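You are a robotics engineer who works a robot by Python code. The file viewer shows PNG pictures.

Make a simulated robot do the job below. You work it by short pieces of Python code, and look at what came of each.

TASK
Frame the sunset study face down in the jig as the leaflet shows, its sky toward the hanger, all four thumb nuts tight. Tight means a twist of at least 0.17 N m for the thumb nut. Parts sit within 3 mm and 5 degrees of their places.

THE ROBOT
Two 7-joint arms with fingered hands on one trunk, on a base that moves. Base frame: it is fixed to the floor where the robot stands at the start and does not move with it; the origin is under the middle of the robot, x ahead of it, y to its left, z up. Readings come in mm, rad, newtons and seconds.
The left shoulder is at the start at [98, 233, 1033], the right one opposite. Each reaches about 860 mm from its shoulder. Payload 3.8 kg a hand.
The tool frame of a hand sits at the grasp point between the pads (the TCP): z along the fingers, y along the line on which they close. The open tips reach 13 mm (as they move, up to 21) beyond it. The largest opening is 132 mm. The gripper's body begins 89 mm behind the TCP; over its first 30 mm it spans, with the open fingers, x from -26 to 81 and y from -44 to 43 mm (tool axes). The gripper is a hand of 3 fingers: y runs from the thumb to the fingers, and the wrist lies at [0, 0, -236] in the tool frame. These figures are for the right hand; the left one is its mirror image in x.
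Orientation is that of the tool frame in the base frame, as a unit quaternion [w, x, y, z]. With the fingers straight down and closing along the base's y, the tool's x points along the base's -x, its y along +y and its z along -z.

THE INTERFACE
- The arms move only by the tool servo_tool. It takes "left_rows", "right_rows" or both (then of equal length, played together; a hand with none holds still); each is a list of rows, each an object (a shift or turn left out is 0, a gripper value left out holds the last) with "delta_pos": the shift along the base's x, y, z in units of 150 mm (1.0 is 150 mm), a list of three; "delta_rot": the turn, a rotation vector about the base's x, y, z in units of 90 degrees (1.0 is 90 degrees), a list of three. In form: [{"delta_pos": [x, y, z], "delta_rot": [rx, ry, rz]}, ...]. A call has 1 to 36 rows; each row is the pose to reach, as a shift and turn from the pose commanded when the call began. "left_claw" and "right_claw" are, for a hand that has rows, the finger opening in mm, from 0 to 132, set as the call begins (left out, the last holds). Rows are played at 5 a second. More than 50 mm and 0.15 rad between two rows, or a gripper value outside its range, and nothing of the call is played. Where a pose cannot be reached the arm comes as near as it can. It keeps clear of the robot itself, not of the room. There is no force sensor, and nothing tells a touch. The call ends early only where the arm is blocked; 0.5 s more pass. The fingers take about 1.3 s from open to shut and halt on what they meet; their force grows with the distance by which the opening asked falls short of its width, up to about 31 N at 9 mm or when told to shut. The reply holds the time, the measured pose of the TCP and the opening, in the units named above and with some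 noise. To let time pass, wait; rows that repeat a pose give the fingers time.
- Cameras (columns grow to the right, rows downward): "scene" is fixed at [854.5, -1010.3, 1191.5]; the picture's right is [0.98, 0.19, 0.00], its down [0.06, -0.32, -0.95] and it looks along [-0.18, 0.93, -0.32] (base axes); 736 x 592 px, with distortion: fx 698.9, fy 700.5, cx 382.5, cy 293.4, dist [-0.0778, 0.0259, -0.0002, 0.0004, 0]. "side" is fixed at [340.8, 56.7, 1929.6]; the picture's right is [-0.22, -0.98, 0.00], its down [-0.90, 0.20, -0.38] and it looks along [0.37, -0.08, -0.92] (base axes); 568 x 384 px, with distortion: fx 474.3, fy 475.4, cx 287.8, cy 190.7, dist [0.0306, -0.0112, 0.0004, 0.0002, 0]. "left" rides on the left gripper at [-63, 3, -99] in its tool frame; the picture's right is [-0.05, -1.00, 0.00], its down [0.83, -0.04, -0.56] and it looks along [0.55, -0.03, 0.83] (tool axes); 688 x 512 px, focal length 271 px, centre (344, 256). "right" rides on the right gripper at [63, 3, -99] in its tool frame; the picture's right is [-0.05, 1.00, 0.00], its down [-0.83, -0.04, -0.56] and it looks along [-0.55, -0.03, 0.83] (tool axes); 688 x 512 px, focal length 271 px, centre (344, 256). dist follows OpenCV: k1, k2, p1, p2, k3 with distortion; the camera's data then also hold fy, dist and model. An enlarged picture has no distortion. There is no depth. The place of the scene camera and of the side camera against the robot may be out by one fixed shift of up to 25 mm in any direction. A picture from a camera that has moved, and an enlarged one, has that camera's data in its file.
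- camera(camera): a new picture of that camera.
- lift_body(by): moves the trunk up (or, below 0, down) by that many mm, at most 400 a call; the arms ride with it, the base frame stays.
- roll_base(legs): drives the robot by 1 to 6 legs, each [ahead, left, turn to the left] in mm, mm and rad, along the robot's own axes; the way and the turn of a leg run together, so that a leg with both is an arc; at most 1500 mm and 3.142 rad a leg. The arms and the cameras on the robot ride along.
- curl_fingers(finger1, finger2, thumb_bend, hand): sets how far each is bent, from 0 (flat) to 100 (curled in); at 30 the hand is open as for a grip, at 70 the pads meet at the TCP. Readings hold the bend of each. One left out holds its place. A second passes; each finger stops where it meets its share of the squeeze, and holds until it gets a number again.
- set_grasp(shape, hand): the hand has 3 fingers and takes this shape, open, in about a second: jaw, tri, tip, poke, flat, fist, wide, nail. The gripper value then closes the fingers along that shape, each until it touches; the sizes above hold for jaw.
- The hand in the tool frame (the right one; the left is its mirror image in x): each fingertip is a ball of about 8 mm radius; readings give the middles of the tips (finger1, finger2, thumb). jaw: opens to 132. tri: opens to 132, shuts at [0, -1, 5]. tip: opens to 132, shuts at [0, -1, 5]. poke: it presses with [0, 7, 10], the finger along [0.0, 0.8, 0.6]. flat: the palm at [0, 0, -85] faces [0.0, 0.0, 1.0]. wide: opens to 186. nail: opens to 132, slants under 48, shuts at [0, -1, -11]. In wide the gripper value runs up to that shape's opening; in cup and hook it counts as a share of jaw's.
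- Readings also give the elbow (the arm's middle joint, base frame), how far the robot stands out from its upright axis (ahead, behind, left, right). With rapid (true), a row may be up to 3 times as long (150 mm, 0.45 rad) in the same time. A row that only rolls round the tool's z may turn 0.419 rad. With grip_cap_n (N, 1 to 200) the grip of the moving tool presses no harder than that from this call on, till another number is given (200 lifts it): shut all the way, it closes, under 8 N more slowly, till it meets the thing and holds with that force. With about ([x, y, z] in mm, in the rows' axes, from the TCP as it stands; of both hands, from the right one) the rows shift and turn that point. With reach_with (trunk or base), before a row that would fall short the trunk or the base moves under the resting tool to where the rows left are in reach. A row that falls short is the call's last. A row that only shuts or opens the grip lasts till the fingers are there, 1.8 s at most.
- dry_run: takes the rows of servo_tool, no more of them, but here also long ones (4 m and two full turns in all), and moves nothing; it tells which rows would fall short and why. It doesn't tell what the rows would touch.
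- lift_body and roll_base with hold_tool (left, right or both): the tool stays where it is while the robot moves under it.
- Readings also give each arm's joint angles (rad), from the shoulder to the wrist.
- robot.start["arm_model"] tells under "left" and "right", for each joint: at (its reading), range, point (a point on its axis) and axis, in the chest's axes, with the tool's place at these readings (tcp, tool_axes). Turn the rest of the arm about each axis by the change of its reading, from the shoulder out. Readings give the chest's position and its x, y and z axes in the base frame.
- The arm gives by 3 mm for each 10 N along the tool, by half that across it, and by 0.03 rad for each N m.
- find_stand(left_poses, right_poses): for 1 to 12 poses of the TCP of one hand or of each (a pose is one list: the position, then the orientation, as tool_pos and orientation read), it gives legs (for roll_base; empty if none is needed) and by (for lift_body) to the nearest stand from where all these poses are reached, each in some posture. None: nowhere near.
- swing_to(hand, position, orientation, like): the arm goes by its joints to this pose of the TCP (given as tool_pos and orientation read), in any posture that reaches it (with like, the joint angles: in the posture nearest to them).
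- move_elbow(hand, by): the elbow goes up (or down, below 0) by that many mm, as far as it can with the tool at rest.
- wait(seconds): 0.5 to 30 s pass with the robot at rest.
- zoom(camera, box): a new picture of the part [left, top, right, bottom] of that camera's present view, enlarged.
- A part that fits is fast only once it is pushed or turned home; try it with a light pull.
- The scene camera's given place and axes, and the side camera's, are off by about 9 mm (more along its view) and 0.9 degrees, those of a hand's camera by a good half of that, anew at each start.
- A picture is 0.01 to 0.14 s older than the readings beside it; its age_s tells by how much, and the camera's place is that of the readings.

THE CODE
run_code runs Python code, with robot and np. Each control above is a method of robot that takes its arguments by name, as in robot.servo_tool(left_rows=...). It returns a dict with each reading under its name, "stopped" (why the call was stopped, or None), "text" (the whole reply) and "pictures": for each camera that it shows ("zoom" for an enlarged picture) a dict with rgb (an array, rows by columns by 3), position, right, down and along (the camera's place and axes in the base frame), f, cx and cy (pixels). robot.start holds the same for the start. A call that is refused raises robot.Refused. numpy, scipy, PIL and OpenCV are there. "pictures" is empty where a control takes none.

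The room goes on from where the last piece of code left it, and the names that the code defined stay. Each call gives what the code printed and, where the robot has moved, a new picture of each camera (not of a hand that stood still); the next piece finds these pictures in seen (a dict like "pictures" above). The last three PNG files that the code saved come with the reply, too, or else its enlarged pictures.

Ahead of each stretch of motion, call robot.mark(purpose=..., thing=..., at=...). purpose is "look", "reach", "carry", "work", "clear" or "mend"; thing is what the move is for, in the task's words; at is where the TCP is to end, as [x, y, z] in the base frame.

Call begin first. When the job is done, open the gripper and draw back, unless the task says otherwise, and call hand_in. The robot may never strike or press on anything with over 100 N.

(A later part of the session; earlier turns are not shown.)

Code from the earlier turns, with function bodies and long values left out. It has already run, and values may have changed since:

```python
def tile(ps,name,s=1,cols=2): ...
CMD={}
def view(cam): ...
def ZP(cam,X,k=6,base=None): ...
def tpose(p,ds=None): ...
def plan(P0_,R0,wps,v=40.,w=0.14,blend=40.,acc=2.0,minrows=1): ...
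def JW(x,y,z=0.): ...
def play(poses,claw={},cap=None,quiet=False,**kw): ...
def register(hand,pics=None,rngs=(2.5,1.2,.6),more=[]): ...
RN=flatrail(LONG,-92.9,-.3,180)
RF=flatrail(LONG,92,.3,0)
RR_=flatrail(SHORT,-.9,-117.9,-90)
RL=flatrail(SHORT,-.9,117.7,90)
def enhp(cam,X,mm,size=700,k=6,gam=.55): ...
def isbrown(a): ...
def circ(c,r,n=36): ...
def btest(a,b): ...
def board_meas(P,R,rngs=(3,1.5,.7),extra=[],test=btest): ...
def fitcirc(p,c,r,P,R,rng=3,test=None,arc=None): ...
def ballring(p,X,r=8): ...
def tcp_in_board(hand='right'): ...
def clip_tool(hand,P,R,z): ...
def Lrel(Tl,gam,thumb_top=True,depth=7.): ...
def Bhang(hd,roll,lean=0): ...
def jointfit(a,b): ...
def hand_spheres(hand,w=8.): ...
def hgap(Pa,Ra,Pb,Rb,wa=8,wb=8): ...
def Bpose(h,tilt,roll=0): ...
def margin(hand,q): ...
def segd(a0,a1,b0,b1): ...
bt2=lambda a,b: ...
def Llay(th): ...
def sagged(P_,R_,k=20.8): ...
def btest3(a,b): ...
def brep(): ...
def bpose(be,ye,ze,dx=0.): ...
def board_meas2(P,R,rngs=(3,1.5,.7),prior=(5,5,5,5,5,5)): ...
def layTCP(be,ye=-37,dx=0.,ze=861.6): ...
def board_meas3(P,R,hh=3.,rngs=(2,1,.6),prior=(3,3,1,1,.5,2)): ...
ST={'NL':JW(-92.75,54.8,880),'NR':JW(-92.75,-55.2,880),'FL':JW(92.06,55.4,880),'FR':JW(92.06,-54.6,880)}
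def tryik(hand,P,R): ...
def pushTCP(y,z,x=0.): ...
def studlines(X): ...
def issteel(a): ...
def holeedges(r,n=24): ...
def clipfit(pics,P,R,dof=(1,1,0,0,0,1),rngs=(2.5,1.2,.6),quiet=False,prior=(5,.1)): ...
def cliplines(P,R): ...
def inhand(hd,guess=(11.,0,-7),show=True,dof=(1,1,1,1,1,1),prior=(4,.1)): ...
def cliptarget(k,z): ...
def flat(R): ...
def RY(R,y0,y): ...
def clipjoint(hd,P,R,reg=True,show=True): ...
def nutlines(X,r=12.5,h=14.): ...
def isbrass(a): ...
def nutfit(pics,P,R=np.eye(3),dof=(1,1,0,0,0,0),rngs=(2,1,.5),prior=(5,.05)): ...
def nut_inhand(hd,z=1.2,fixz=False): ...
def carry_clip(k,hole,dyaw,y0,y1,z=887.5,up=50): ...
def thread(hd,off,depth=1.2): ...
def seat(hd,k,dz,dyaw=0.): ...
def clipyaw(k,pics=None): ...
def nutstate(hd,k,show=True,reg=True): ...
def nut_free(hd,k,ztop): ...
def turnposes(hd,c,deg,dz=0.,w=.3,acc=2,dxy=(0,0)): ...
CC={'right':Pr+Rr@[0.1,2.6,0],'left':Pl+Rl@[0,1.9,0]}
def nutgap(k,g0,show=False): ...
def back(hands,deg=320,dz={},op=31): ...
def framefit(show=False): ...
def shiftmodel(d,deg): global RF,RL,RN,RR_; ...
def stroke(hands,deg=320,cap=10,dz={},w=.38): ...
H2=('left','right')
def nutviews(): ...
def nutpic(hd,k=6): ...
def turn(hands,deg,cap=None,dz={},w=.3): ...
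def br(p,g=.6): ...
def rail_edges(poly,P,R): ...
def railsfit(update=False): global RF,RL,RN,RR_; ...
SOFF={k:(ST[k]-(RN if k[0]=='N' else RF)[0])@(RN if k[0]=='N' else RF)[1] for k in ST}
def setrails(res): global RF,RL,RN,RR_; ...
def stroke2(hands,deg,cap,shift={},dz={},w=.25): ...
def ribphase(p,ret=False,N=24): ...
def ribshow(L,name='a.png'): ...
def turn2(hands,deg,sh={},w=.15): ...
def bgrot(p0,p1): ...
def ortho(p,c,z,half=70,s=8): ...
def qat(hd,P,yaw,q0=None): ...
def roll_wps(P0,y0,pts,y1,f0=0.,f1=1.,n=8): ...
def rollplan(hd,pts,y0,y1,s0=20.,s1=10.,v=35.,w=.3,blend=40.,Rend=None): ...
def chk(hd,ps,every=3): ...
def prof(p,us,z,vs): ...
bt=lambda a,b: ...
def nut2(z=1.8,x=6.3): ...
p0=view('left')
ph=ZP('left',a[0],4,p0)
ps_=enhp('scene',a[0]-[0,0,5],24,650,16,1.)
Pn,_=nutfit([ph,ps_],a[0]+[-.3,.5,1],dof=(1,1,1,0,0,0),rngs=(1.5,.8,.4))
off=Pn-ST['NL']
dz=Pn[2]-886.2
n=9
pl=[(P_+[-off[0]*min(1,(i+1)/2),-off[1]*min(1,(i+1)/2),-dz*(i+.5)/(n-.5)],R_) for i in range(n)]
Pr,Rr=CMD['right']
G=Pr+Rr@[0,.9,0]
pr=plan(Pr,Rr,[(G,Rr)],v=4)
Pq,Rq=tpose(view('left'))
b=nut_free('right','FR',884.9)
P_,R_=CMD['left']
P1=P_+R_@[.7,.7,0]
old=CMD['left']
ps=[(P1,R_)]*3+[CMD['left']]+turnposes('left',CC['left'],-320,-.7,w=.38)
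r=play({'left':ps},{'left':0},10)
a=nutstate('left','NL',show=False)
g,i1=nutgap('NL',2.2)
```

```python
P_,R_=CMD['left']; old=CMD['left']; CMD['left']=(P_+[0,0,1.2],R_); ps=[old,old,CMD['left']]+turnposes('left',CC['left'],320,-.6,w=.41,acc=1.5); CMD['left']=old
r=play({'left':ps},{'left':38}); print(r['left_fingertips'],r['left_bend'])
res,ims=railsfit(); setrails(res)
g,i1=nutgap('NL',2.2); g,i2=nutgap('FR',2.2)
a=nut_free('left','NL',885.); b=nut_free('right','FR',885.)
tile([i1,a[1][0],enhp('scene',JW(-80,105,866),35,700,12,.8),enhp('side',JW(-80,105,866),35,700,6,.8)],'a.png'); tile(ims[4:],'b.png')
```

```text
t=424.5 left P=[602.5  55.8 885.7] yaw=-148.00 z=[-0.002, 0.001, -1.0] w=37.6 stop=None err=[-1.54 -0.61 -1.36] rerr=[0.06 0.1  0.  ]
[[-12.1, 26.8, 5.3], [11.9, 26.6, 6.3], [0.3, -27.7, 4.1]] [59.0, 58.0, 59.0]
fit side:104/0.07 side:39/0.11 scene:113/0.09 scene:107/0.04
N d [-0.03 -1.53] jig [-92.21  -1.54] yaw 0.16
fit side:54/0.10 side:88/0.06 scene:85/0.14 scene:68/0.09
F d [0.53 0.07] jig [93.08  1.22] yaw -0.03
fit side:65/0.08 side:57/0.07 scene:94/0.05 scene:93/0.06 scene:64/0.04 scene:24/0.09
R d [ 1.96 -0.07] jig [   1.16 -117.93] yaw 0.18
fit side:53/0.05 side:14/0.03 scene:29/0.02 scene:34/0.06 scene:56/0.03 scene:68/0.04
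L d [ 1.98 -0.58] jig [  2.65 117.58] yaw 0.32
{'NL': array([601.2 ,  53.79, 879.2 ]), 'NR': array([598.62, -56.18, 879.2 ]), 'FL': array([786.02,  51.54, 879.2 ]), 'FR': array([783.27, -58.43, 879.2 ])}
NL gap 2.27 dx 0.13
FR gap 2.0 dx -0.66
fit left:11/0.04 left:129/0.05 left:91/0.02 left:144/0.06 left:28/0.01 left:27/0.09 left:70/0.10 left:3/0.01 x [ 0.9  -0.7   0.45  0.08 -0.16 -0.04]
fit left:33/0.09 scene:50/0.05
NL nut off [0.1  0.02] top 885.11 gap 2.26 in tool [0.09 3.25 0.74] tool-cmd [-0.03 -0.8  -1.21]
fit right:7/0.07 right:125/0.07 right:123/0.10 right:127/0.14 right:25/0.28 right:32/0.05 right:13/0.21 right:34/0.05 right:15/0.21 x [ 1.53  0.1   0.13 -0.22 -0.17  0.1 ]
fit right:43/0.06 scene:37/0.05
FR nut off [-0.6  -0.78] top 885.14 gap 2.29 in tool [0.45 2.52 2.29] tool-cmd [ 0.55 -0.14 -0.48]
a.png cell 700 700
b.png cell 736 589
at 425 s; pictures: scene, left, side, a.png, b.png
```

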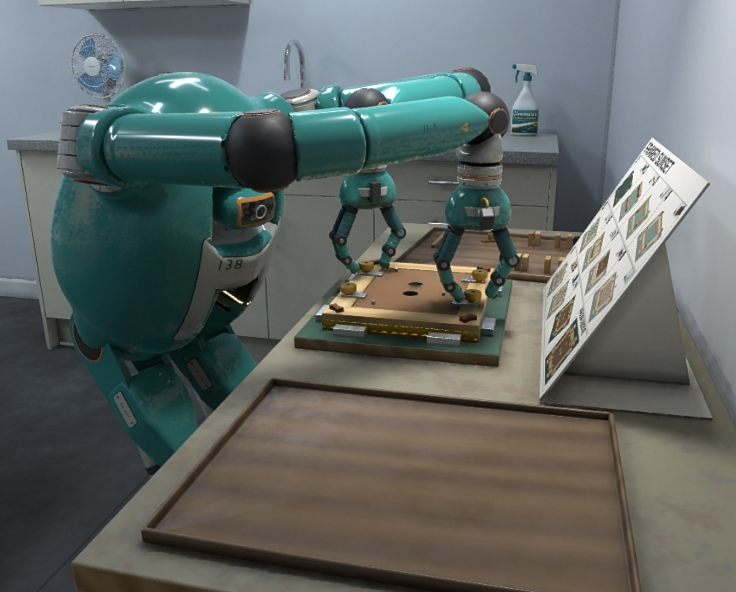

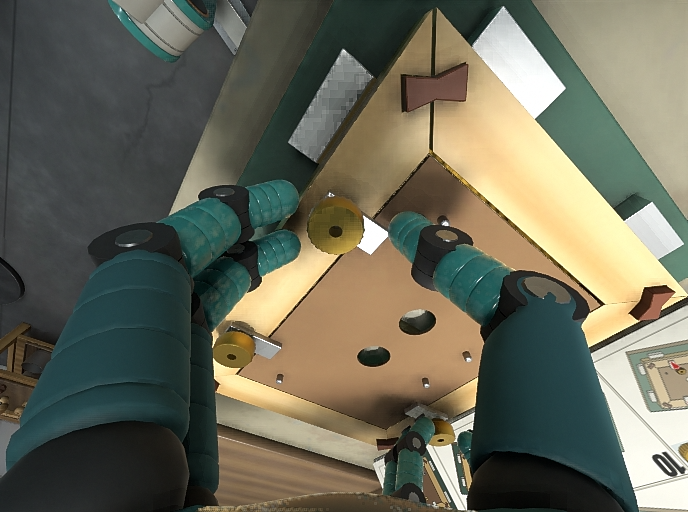

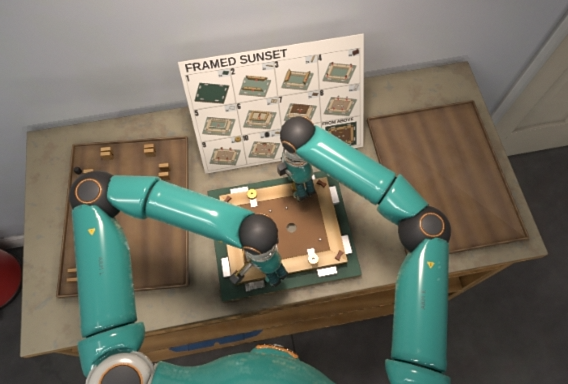

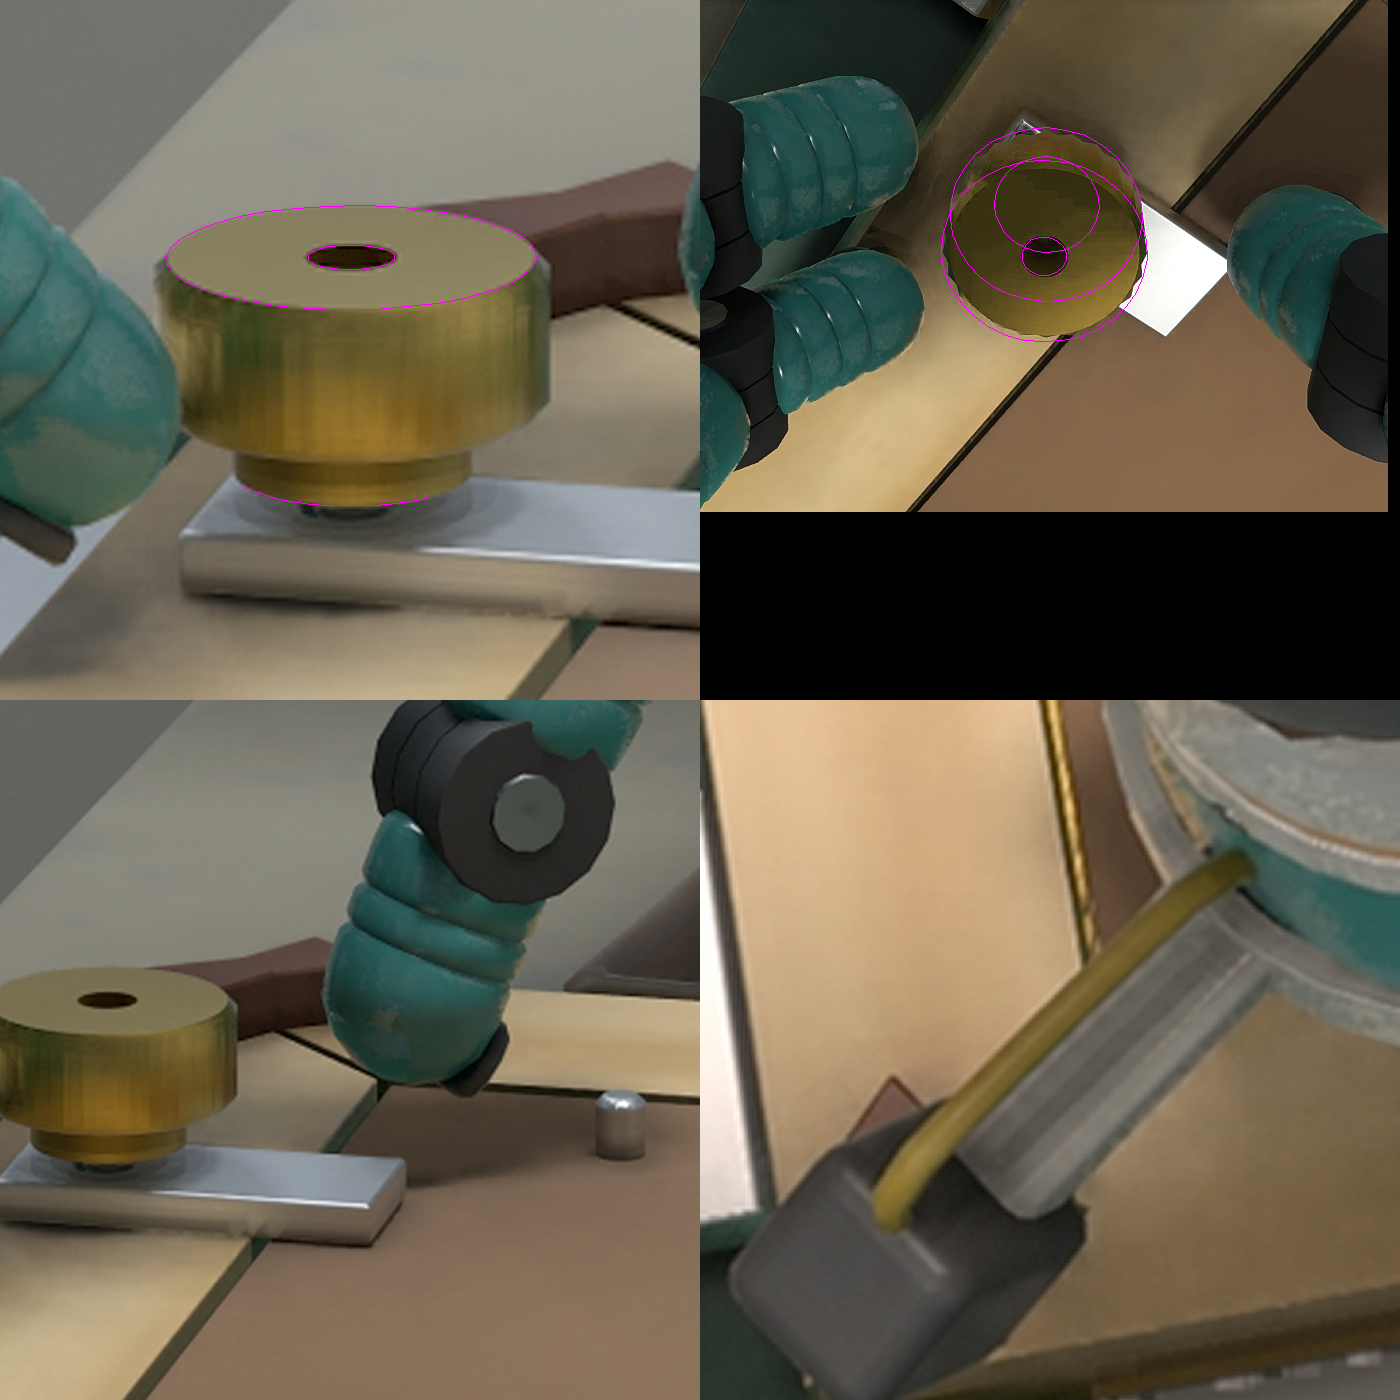

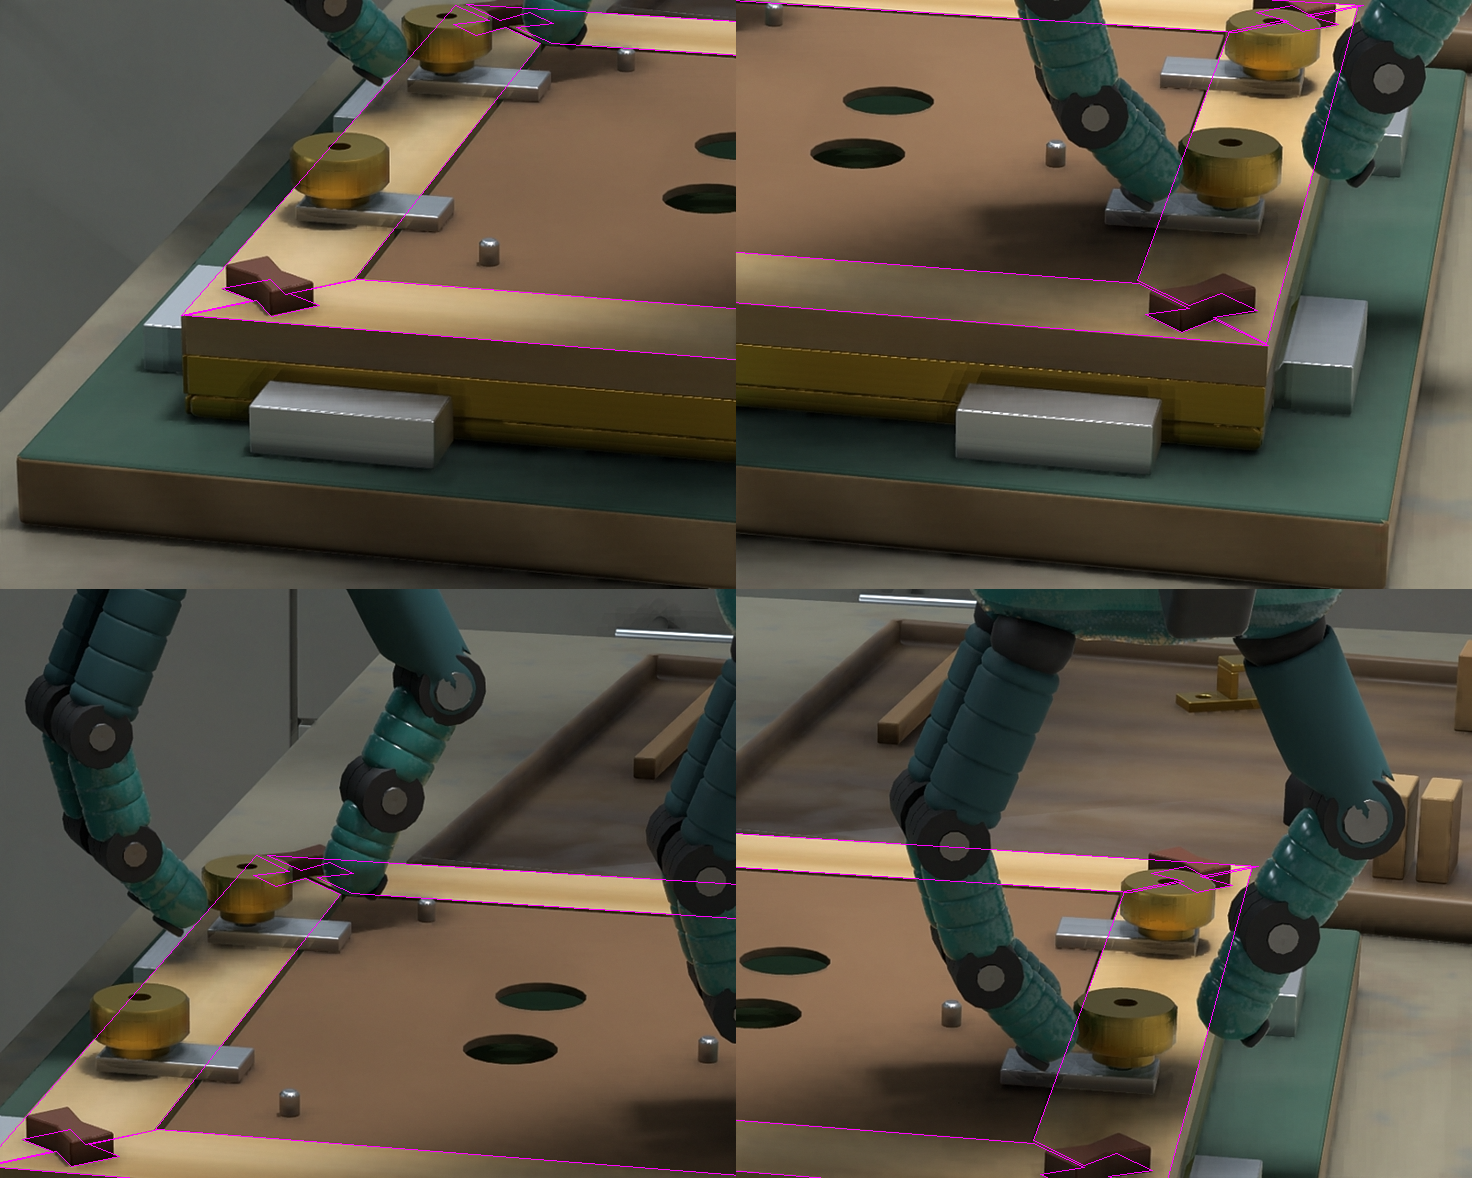

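```python
SOFF['FR']=SOFF['FR']+[.45,0.3,0]
NOM={'NL':JW(-92.1,54.85,879.2),'FR':JW(92.0,-55.1,879.2)}; print(NOM,ST)
CC['left']=NOM['NL']+[.3,.7,0]; CC['right']=NOM['FR']+[-.6,.2,0]
YT={'left':1.8,'right':2.9}
def cshift(hd,z): P_,R_=CMD[hd]; t=CC[hd]-R_@[0,YT[hd],0]; t[2]=z; return t-P_
sh={'left':cshift('left',887.4),'right':cshift('right',887.1)}; print(sh,CMD['left'][0],CMD['right'][0])
def stroke3(hands,deg,cap,shift,dz,w=.38,n0=3):
    ps={}
    for hd in hands:
        P_,R_=CMD[hd]; P1=P_+np.array(shift.get(hd,[0,0,0.])); old=CMD[hd]; CMD[hd]=(P1,R_)
        ps[hd]=[CMD[hd]]*n0+turnposes(hd,CC[hd],-(deg[hd] if isinstance(deg,dict) else deg),dz.get(hd,0.),w=w,acc=2); CMD[hd]=old
    N=max(map(len,ps.values()))
    if len(hands)==2: print('gap',min(hgap(*ps['left'][min(i,len(ps['left'])-1)],*ps['right'][min(i,len(ps['right'])-1)],31,31)[0] for i in range(N)))
    for hd in hands: chk(hd,ps[hd])
    return ps
ps=stroke3(H2,320,10,sh,{'left':-.6,'right':-.6})
```

```text
{'NL': array([601.1 ,  55.15, 879.2 ]), 'FR': array([782.16, -59.74, 879.2 ])} {'NL': array([601.2 ,  53.79, 879.2 ]), 'NR': array([598.62, -56.18, 879.2 ]), 'FL': array([786.02,  51.54, 879.2 ]), 'FR': array([783.27, -58.43, 879.2 ])}
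{'left': array([-1.11,  0.39,  0.34]), 'right': array([-0.08, -0.8 , -0.8 ])} [604.04  56.41 887.06] [784.43 -57.95 887.9 ]
gap 35.0
left 20 rows; max step [1.22 0.37] end q [ 1.88  0.85 -1.11  2.21 -1.48  1.69 -2.89] maxerr 0.0
right 20 rows; max step [1.13 0.37] end q [ 2.04  0.6  -1.29  1.27  1.63 -1.61  2.94] maxerr 0.0
at 425 s; pictures: none, as the robot has not moved
```

```python
ps=stroke3(H2,{'left':320,'right':315},10,sh,{'left':-.6,'right':-.6})
robot.mark(purpose='work',thing='thumb nuts',at=[float(v) for v in ps['left'][-1][0]])
r=play(ps,{hd:0 for hd in H2},10); print(r['left_fingertips'],r['right_fingertips'],r['left_joint angles'],r['right_joint angles'])
TURN={'NL':640,'FR':635}
def back2(deg,dz,op=31):
    ps={hd:[CMD[hd]]*2+turnposes(hd,CC[hd],deg[hd],dz.get(hd,0.),w=.41,acc=1.5) for hd in deg}
    N=max(map(len,ps.values()))
    if len(ps)==2: 
        g=min(hgap(*ps['left'][min(i,len(ps['left'])-1)],*ps['right'][min(i,len(ps['right'])-1)],31,31)[0] for i in range(N)); assert g>25,g
    r=play(ps,{hd:op for hd in deg}); print([r[hd+'_joint angles'] for hd in deg]); return r
r=back2({'left':320,'right':320},{'left':.2,'right':0})
res,ims=railsfit(); setrails(res)
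g,i1=nutgap('NL',1.5); g,i2=nutgap('FR',1.5)
a=nut_free('left','NL',884.3); b=nut_free('right','FR',884.3)
tile([i1,i2],'a.png')
```

```text
gap 34.7
left 20 rows; max step [1.22 0.37] end q [ 1.88  0.85 -1.11  2.21 -1.48  1.69 -2.89] maxerr 0.0
right 20 rows; max step [1.13 0.37] end q [ 2.04  0.6  -1.29  1.27  1.63 -1.61  2.85] maxerr 0.0
t=429.0 left P=[601.2  56.6 886. ] yaw=-108.30 z=[-0.002, 0.0, -1.0] w=16.1 stop=None err=[-0.76 -0.96 -0.8 ] rerr=[ 0.02  0.11 -0.3 ]
t=429.0 right P=[783.8 -56.6 885.8] yaw=-119.07 z=[-0.002, -0.001, -1.0] w=16.9 stop=None err=[ 0.83  0.41 -0.7 ] rerr=[-0.08  0.14 -0.07]
[[-12.0, 14.8, 5.9], [12.6, 15.6, 6.1], [-0.1, -17.2, 4.3]] [[12.2, 16.0, 5.4], [-12.0, 16.2, 5.1], [-0.7, -17.1, 3.9]] [1.866, 0.838, -1.105, 2.217, -1.496, 1.693, -2.896] [2.011, 0.583, -1.244, 1.262, 1.592, -1.641, 2.85]
t=433.9 left P=[602.4  55.2 884.8] yaw=-147.90 z=[-0.003, -0.005, -1.0] w=29.9 stop=None err=[-0.53 -1.6  -2.2 ] rerr=[-0.3   0.17  0.1 ]
t=433.9 right P=[783.6 -57.3 886.3] yaw=-159.06 z=[-0.003, -0.001, -1.0] w=29.8 stop=None err=[-0.67  1.2  -0.2 ] rerr=[-0.03  0.16 -0.06]
[[2.051, 0.899, -1.312, 2.215, -1.429, 1.504, 2.67], [1.997, 0.579, -1.211, 1.26, 1.567, -1.663, -2.738]]
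fit side:105/0.09 side:28/0.06 scene:112/0.09 scene:106/0.04
N d [0.09 1.09] jig [-92.15  -0.44] yaw -0.37
fit side:56/0.10 side:86/0.06 scene:84/0.13 scene:65/0.09
F d [-0.32 -0.07] jig [92.76  1.15] yaw -0.21
fit side:67/0.08 side:60/0.06 scene:96/0.04 scene:91/0.06 scene:64/0.06 scene:23/0.04
R d [-1.67 -0.11] jig [  -0.5  -118.08] yaw 0.02
fit side:53/0.06 side:16/0.09 scene:32/0.02 scene:30/0.04 scene:58/0.02 scene:66/0.03
L d [0.37 0.42] jig [  3.   118.01] yaw 0.07
{'NL': array([601.8 ,  54.87, 879.2 ]), 'NR': array([598.2 , -55.07, 879.2 ]), 'FL': array([785.86,  51.46, 879.2 ]), 'FR': array([783.24, -58.21, 879.2 ])}
NL gap 1.67 dx 0.14
FR gap 1.28 dx -1.08
fit left:8/0.08 left:125/0.06 left:86/0.03 left:142/0.13 left:25/0.04 left:25/0.11 left:65/0.09 left:1/0.00 left:3/0.02 x [ 0.24 -1.49  0.13  0.27 -0.13  0.15]
fit left:34/0.10 scene:51/0.05
NL nut off [0.06 0.21] top 884.44 gap 1.59 in tool [-0.51  0.36  0.8 ] tool-cmd [-0.5  -1.96 -1.75]
fit right:3/0.14 right:136/0.08 right:141/0.09 right:134/0.12 right:11/0.06 right:33/0.02 right:24/0.19 right:34/0.04 right:14/0.26 x [ 1.06  0.36 -0.07 -0.05 -0.16  0.14]
fit right:45/0.06 scene:36/0.04
FR nut off [-0.98 -0.86] top 884.43 gap 1.58 in tool [-0.32  2.73  1.49] tool-cmd [ 0.65  0.12 -0.59]
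a.png cell 700 700
at 434 s; pictures: scene, right, left, side, a.png
```

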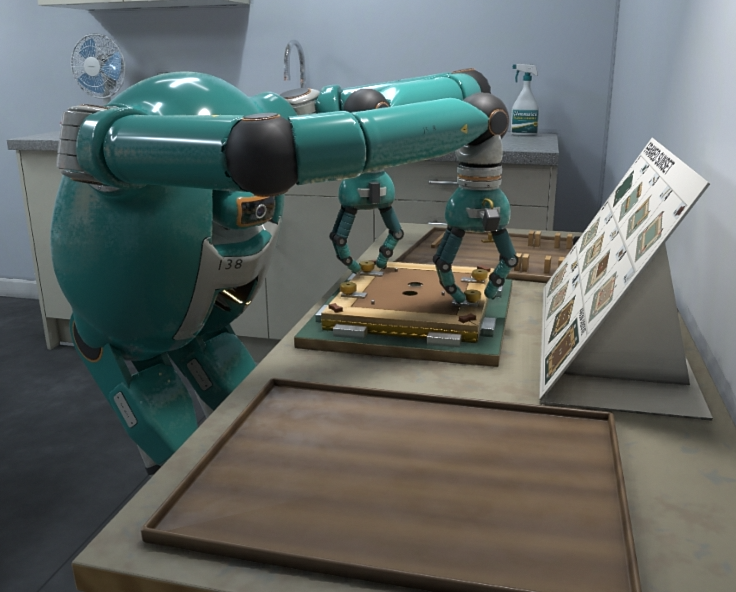

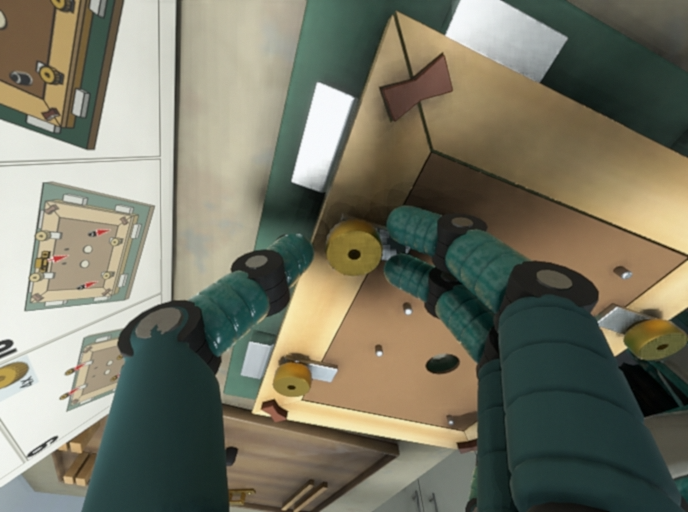

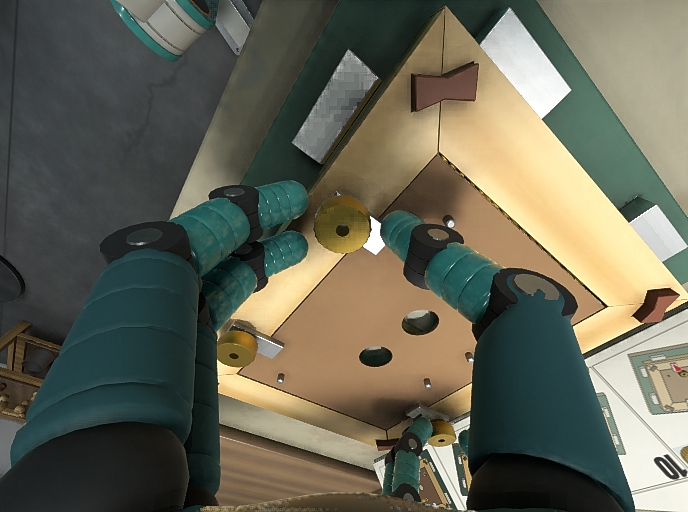

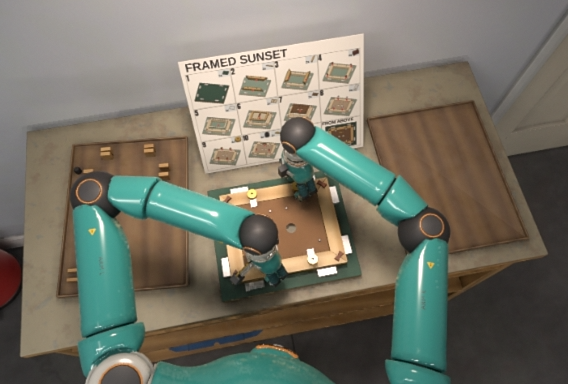

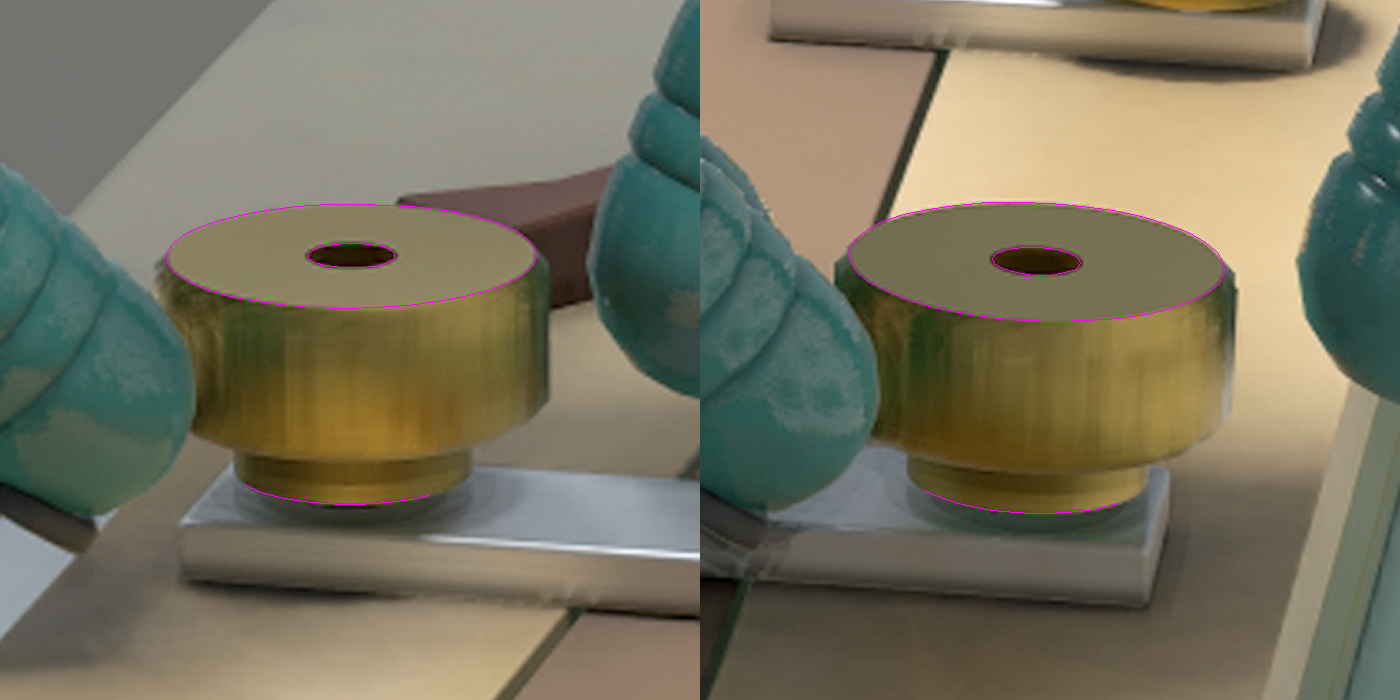

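```python
SOFF['FR']=np.array([-.45,-55.4,14.35]); setrails((RN,RF,RR_,RL))
ps=stroke3(H2,320,10,{},{'left':-.5,'right':-.5})
r=play(ps,{hd:0 for hd in H2},10); print(r['left_fingertips'],r['right_fingertips'])
r=back2({'left':320,'right':320},{'left':.3,'right':.3})
g1,i1=nutgap('NL',.8); g2,i2=nutgap('FR',.8)
a=nut_free('left','NL',883.6); b=nut_free('right','FR',883.6)
TURN={'NL':960,'FR':955}
ok=abs(g1-.85)<.5 and abs(g2-.85)<.6
for k,hd in(('NL','left'),('FR','right')):
    P0,R0=cliptarget(k,868.85); clipyaw(k,[ZP(hd,P0+R0@[18,0,0],3),enhp('scene',P0+R0@[10,0,0],30,650,12,1.)])
tile([i1,i2],'a.png'); print(ok)
```

```text
{'NL': array([601.8 ,  54.87, 879.2 ]), 'NR': array([598.2 , -55.07, 879.2 ]), 'FL': array([785.86,  51.46, 879.2 ]), 'FR': array([782.29, -58.9 , 879.2 ])}
gap 34.7
left 20 rows; max step [0.67 0.37] end q [ 1.88  0.85 -1.11  2.22 -1.49  1.68 -2.89] maxerr 0.0
right 20 rows; max step [1.07 0.37] end q [ 1.99  0.57 -1.19  1.27  1.55 -1.67  2.86] maxerr 0.0
t=439.5 left P=[601.5  56.3 886.3] yaw=-108.19 z=[-0.007, -0.007, -1.0] w=17.8 stop=None err=[-0.46 -1.26 -0.2 ] rerr=[-0.4   0.41 -0.19]
t=439.5 right P=[782.  -57.  884.8] yaw=-118.96 z=[-0.003, 0.003, -1.0] w=17.8 stop=None err=[-0.97  0.01 -1.2 ] rerr=[0.17 0.19 0.04]
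[[-12.1, 14.7, 5.5], [12.9, 14.1, 4.9], [-0.1, -17.7, 3.3]] [[11.5, 16.4, 5.3], [-11.7, 16.8, 4.9], [0.3, -15.4, 4.2]]
t=445.0 left P=[602.7  55.7 886.4] yaw=-148.31 z=[0.002, -0.001, -1.0] w=30.0 stop=None err=[-0.23 -1.1  -0.4 ] rerr=[-0.06 -0.1  -0.31]
t=445.0 right P=[784.  -58.7 886. ] yaw=-159.06 z=[-0.003, -0.001, -1.0] w=29.4 stop=None err=[-0.27 -0.2  -0.3 ] rerr=[-0.03  0.16 -0.06]
[[2.053, 0.901, -1.302, 2.217, -1.426, 1.517, 2.667], [1.998, 0.581, -1.204, 1.262, 1.567, -1.669, -2.737]]
NL gap 1.37 dx -0.38
FR gap 0.7 dx -0.47
fit left:3/0.85 left:108/0.10 left:88/0.08 left:145/0.12 left:17/0.50 left:26/0.15 left:69/0.15 left:3/0.16 x [ 0.29 -1.24 -0.11  0.04  0.06  0.33]
fit left:36/0.15 scene:50/0.05
NL nut off [-0.64  1.44] top 883.78 gap 0.93 in tool [-1.88  1.1   2.78] tool-cmd [ 0.15 -1.5  -0.24]
fit right:12/0.64 right:119/0.30 right:139/0.10 right:131/0.13 right:21/0.56 right:33/0.17 right:25/0.24 right:34/0.15 right:14/0.06 x [ 0.87  0.47 -0.19 -0.   -0.09  0.12]
fit right:46/0.08 scene:37/0.04
FR nut off [-0.25 -0.63] top 883.74 gap 0.89 in tool [-0.5   2.66  2.44] tool-cmd [ 0.44 -0.54 -0.12]
fit left:14/0.10 scene:31/0.06
NL off [-1.41  0.93] yaw 1.13
fit right:2/0.02 scene:8/0.08
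FR off [-0.77 -1.32] yaw 0.37
a.png cell 700 700
False
at 445 s; pictures: scene, side, a.png
```

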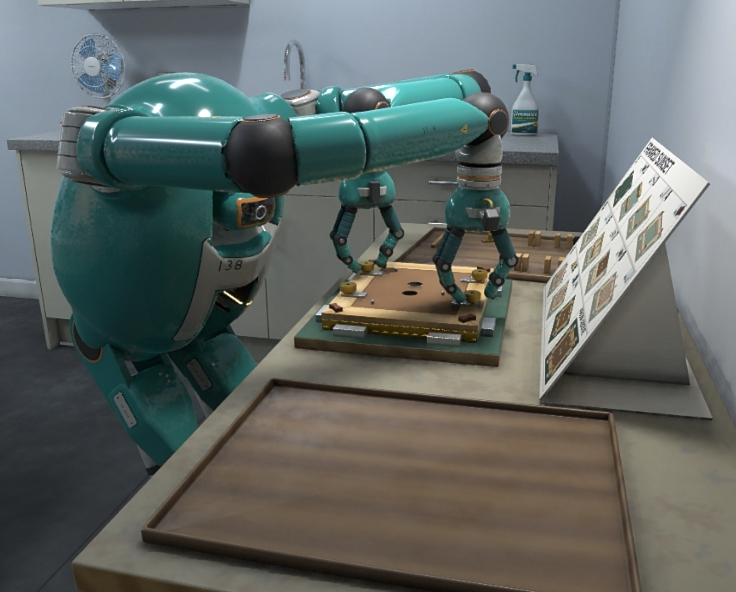

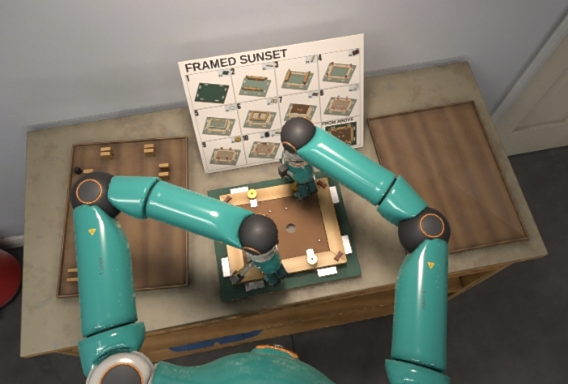

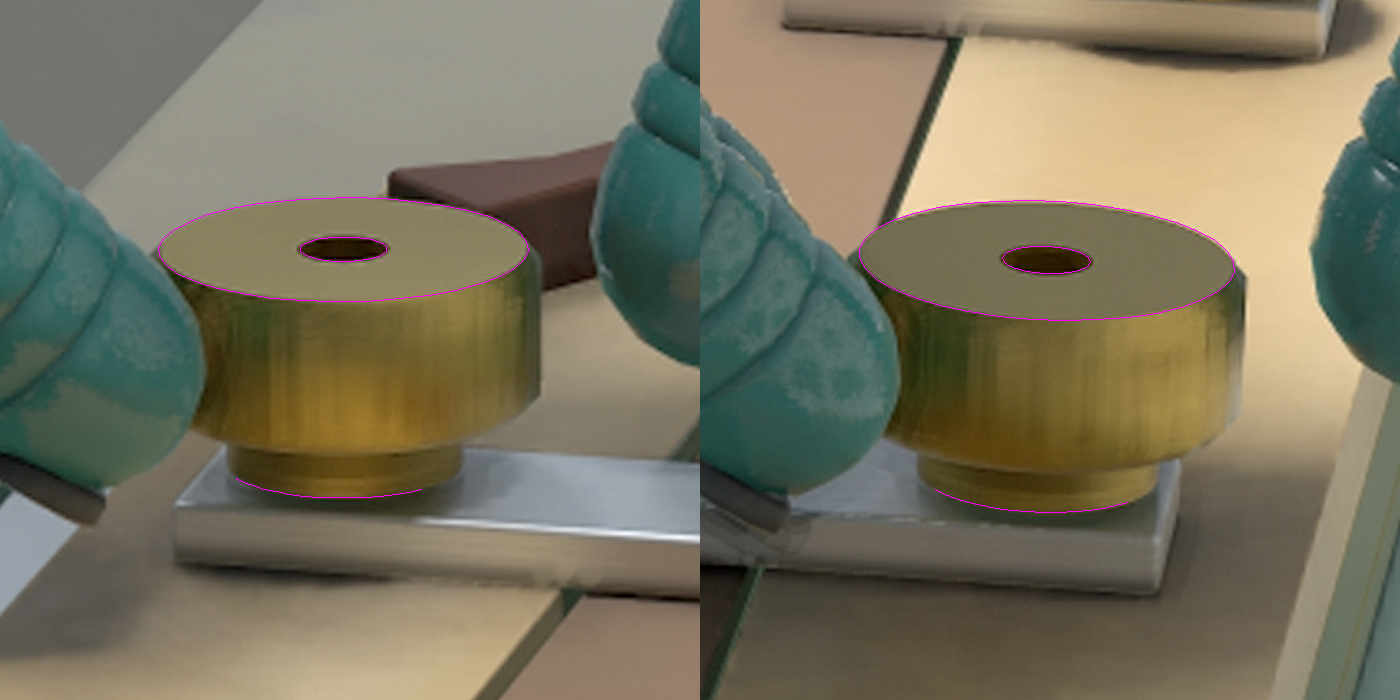

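```python
CC['left']=CC['left']+[0,-.3,0]
ps=stroke3(H2,320,10,{'left':[0,-.3,-.3],'right':[0,0,-.1]},{'left':-.5,'right':-.5})
r=play(ps,{hd:0 for hd in H2},10); print(r['left_fingertips'],r['right_fingertips'])
r=back2({'left':280,'right':280},{'left':.3,'right':.3})
TURN={'NL':1280,'FR':1275}
res,ims=railsfit(); setrails(res)
g1,i1=nutgap('NL',.15); g2,i2=nutgap('FR',.15)
a=nut_free('left','NL',883.); b=nut_free('right','FR',883.)
tile([i1,i2],'a.png'); tile(nutviews(),'b.png')
```

```text
gap 34.5
left 20 rows; max step [0.67 0.37] end q [ 1.88  0.85 -1.11  2.21 -1.49  1.69 -2.9 ] maxerr 0.0
right 20 rows; max step [1.07 0.37] end q [ 1.98  0.57 -1.18  1.26  1.54 -1.68  2.85] maxerr 0.0
t=450.3 left P=[601.3  56.9 884.6] yaw=-108.19 z=[-0.002, 0.0, -1.0] w=15.1 stop=None err=[-0.66 -0.36 -1.4 ] rerr=[ 0.02  0.11 -0.19]
t=450.3 right P=[782.7 -58.1 884.1] yaw=-118.96 z=[-0.002, 0.001, -1.0] w=16.4 stop=None err=[-0.27 -1.09 -1.6 ] rerr=[0.03 0.11 0.04]
[[-12.1, 17.6, 4.9], [11.8, 14.7, 4.7], [-0.3, -16.5, 3.9]] [[11.8, 14.7, 5.1], [-11.8, 16.9, 5.7], [0.5, -16.7, 4.6]]
t=455.0 left P=[601.8  55.9 885.1] yaw=171.97 z=[-0.002, -0.001, -1.0] w=29.4 stop=None err=[-1.39  0.6  -1.2 ] rerr=[-0.08  0.09 -0.03]
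t=455.0 right P=[782.6 -60.8 884.7] yaw=160.88 z=[0.0, 0.003, -1.0] w=29.6 stop=None err=[-1.7  -0.31 -1.3 ] rerr=[ 0.16 -0.03 -0.12]
[[2.03, 0.892, -1.286, 2.211, -1.435, 1.531, 1.972], [2.007, 0.588, -1.232, 1.26, 1.587, -1.646, -2.042]]
fit side:105/0.08 side:71/0.07 scene:97/0.11 scene:94/0.05
N d [-0.71 -0.17] jig [-92.86  -0.63] yaw -0.01
fit side:56/0.08 side:88/0.06 scene:90/0.13 scene:76/0.07
F d [-0.56  0.25] jig [92.19  1.38] yaw -0.26
fit side:66/0.08 side:64/0.06 scene:96/0.05 scene:92/0.08 scene:65/0.03 scene:25/0.01
R d [0.19 0.19] jig [  -0.32 -117.88] yaw 0.16
fit side:40/0.05 side:14/0.12 scene:30/0.02 scene:27/0.02 scene:57/0.02 scene:59/0.04
L d [-0.41 -0.11] jig [  2.6  117.89] yaw 0.12
{'NL': array([600.75,  54.71, 879.2 ]), 'NR': array([597.83, -55.25, 879.2 ]), 'FL': array([785.35,  51.71, 879.2 ]), 'FR': array([781.68, -58.65, 879.2 ])}
NL gap 0.16 dx 0.03
FR gap -0.03 dx -0.14
fit left:45/0.07 left:66/0.02 left:59/0.04 left:145/0.09 left:28/0.05 left:27/0.07 left:34/0.04 left:7/0.01 x [ 0.04 -1.27 -0.16  0.05 -0.13  0.06]
fit left:29/0.21 scene:56/0.05
NL nut off [-0.03  0.16] top 882.98 gap 0.13 in tool [-0.09  1.4   2.2 ] tool-cmd [-1.09 -0.71 -1.12]
fit right:65/0.11 right:30/0.06 right:3/0.04 right:186/0.10 right:21/0.04 right:34/0.12 right:34/0.07 right:20/0.11 x [ 2.38  0.55  1.43 -0.04  0.12 -0.1 ]
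fit right:35/0.06 scene:39/0.04
FR nut off [-0.04 -0.78] top 883.11 gap 0.26 in tool [0.13 3.6  3.15] tool-cmd [ 0.79 -0.    0.25]
a.png cell 700 700
b.png cell 688 650
at 455 s; pictures: scene, right, left, side, a.png, b.png
```

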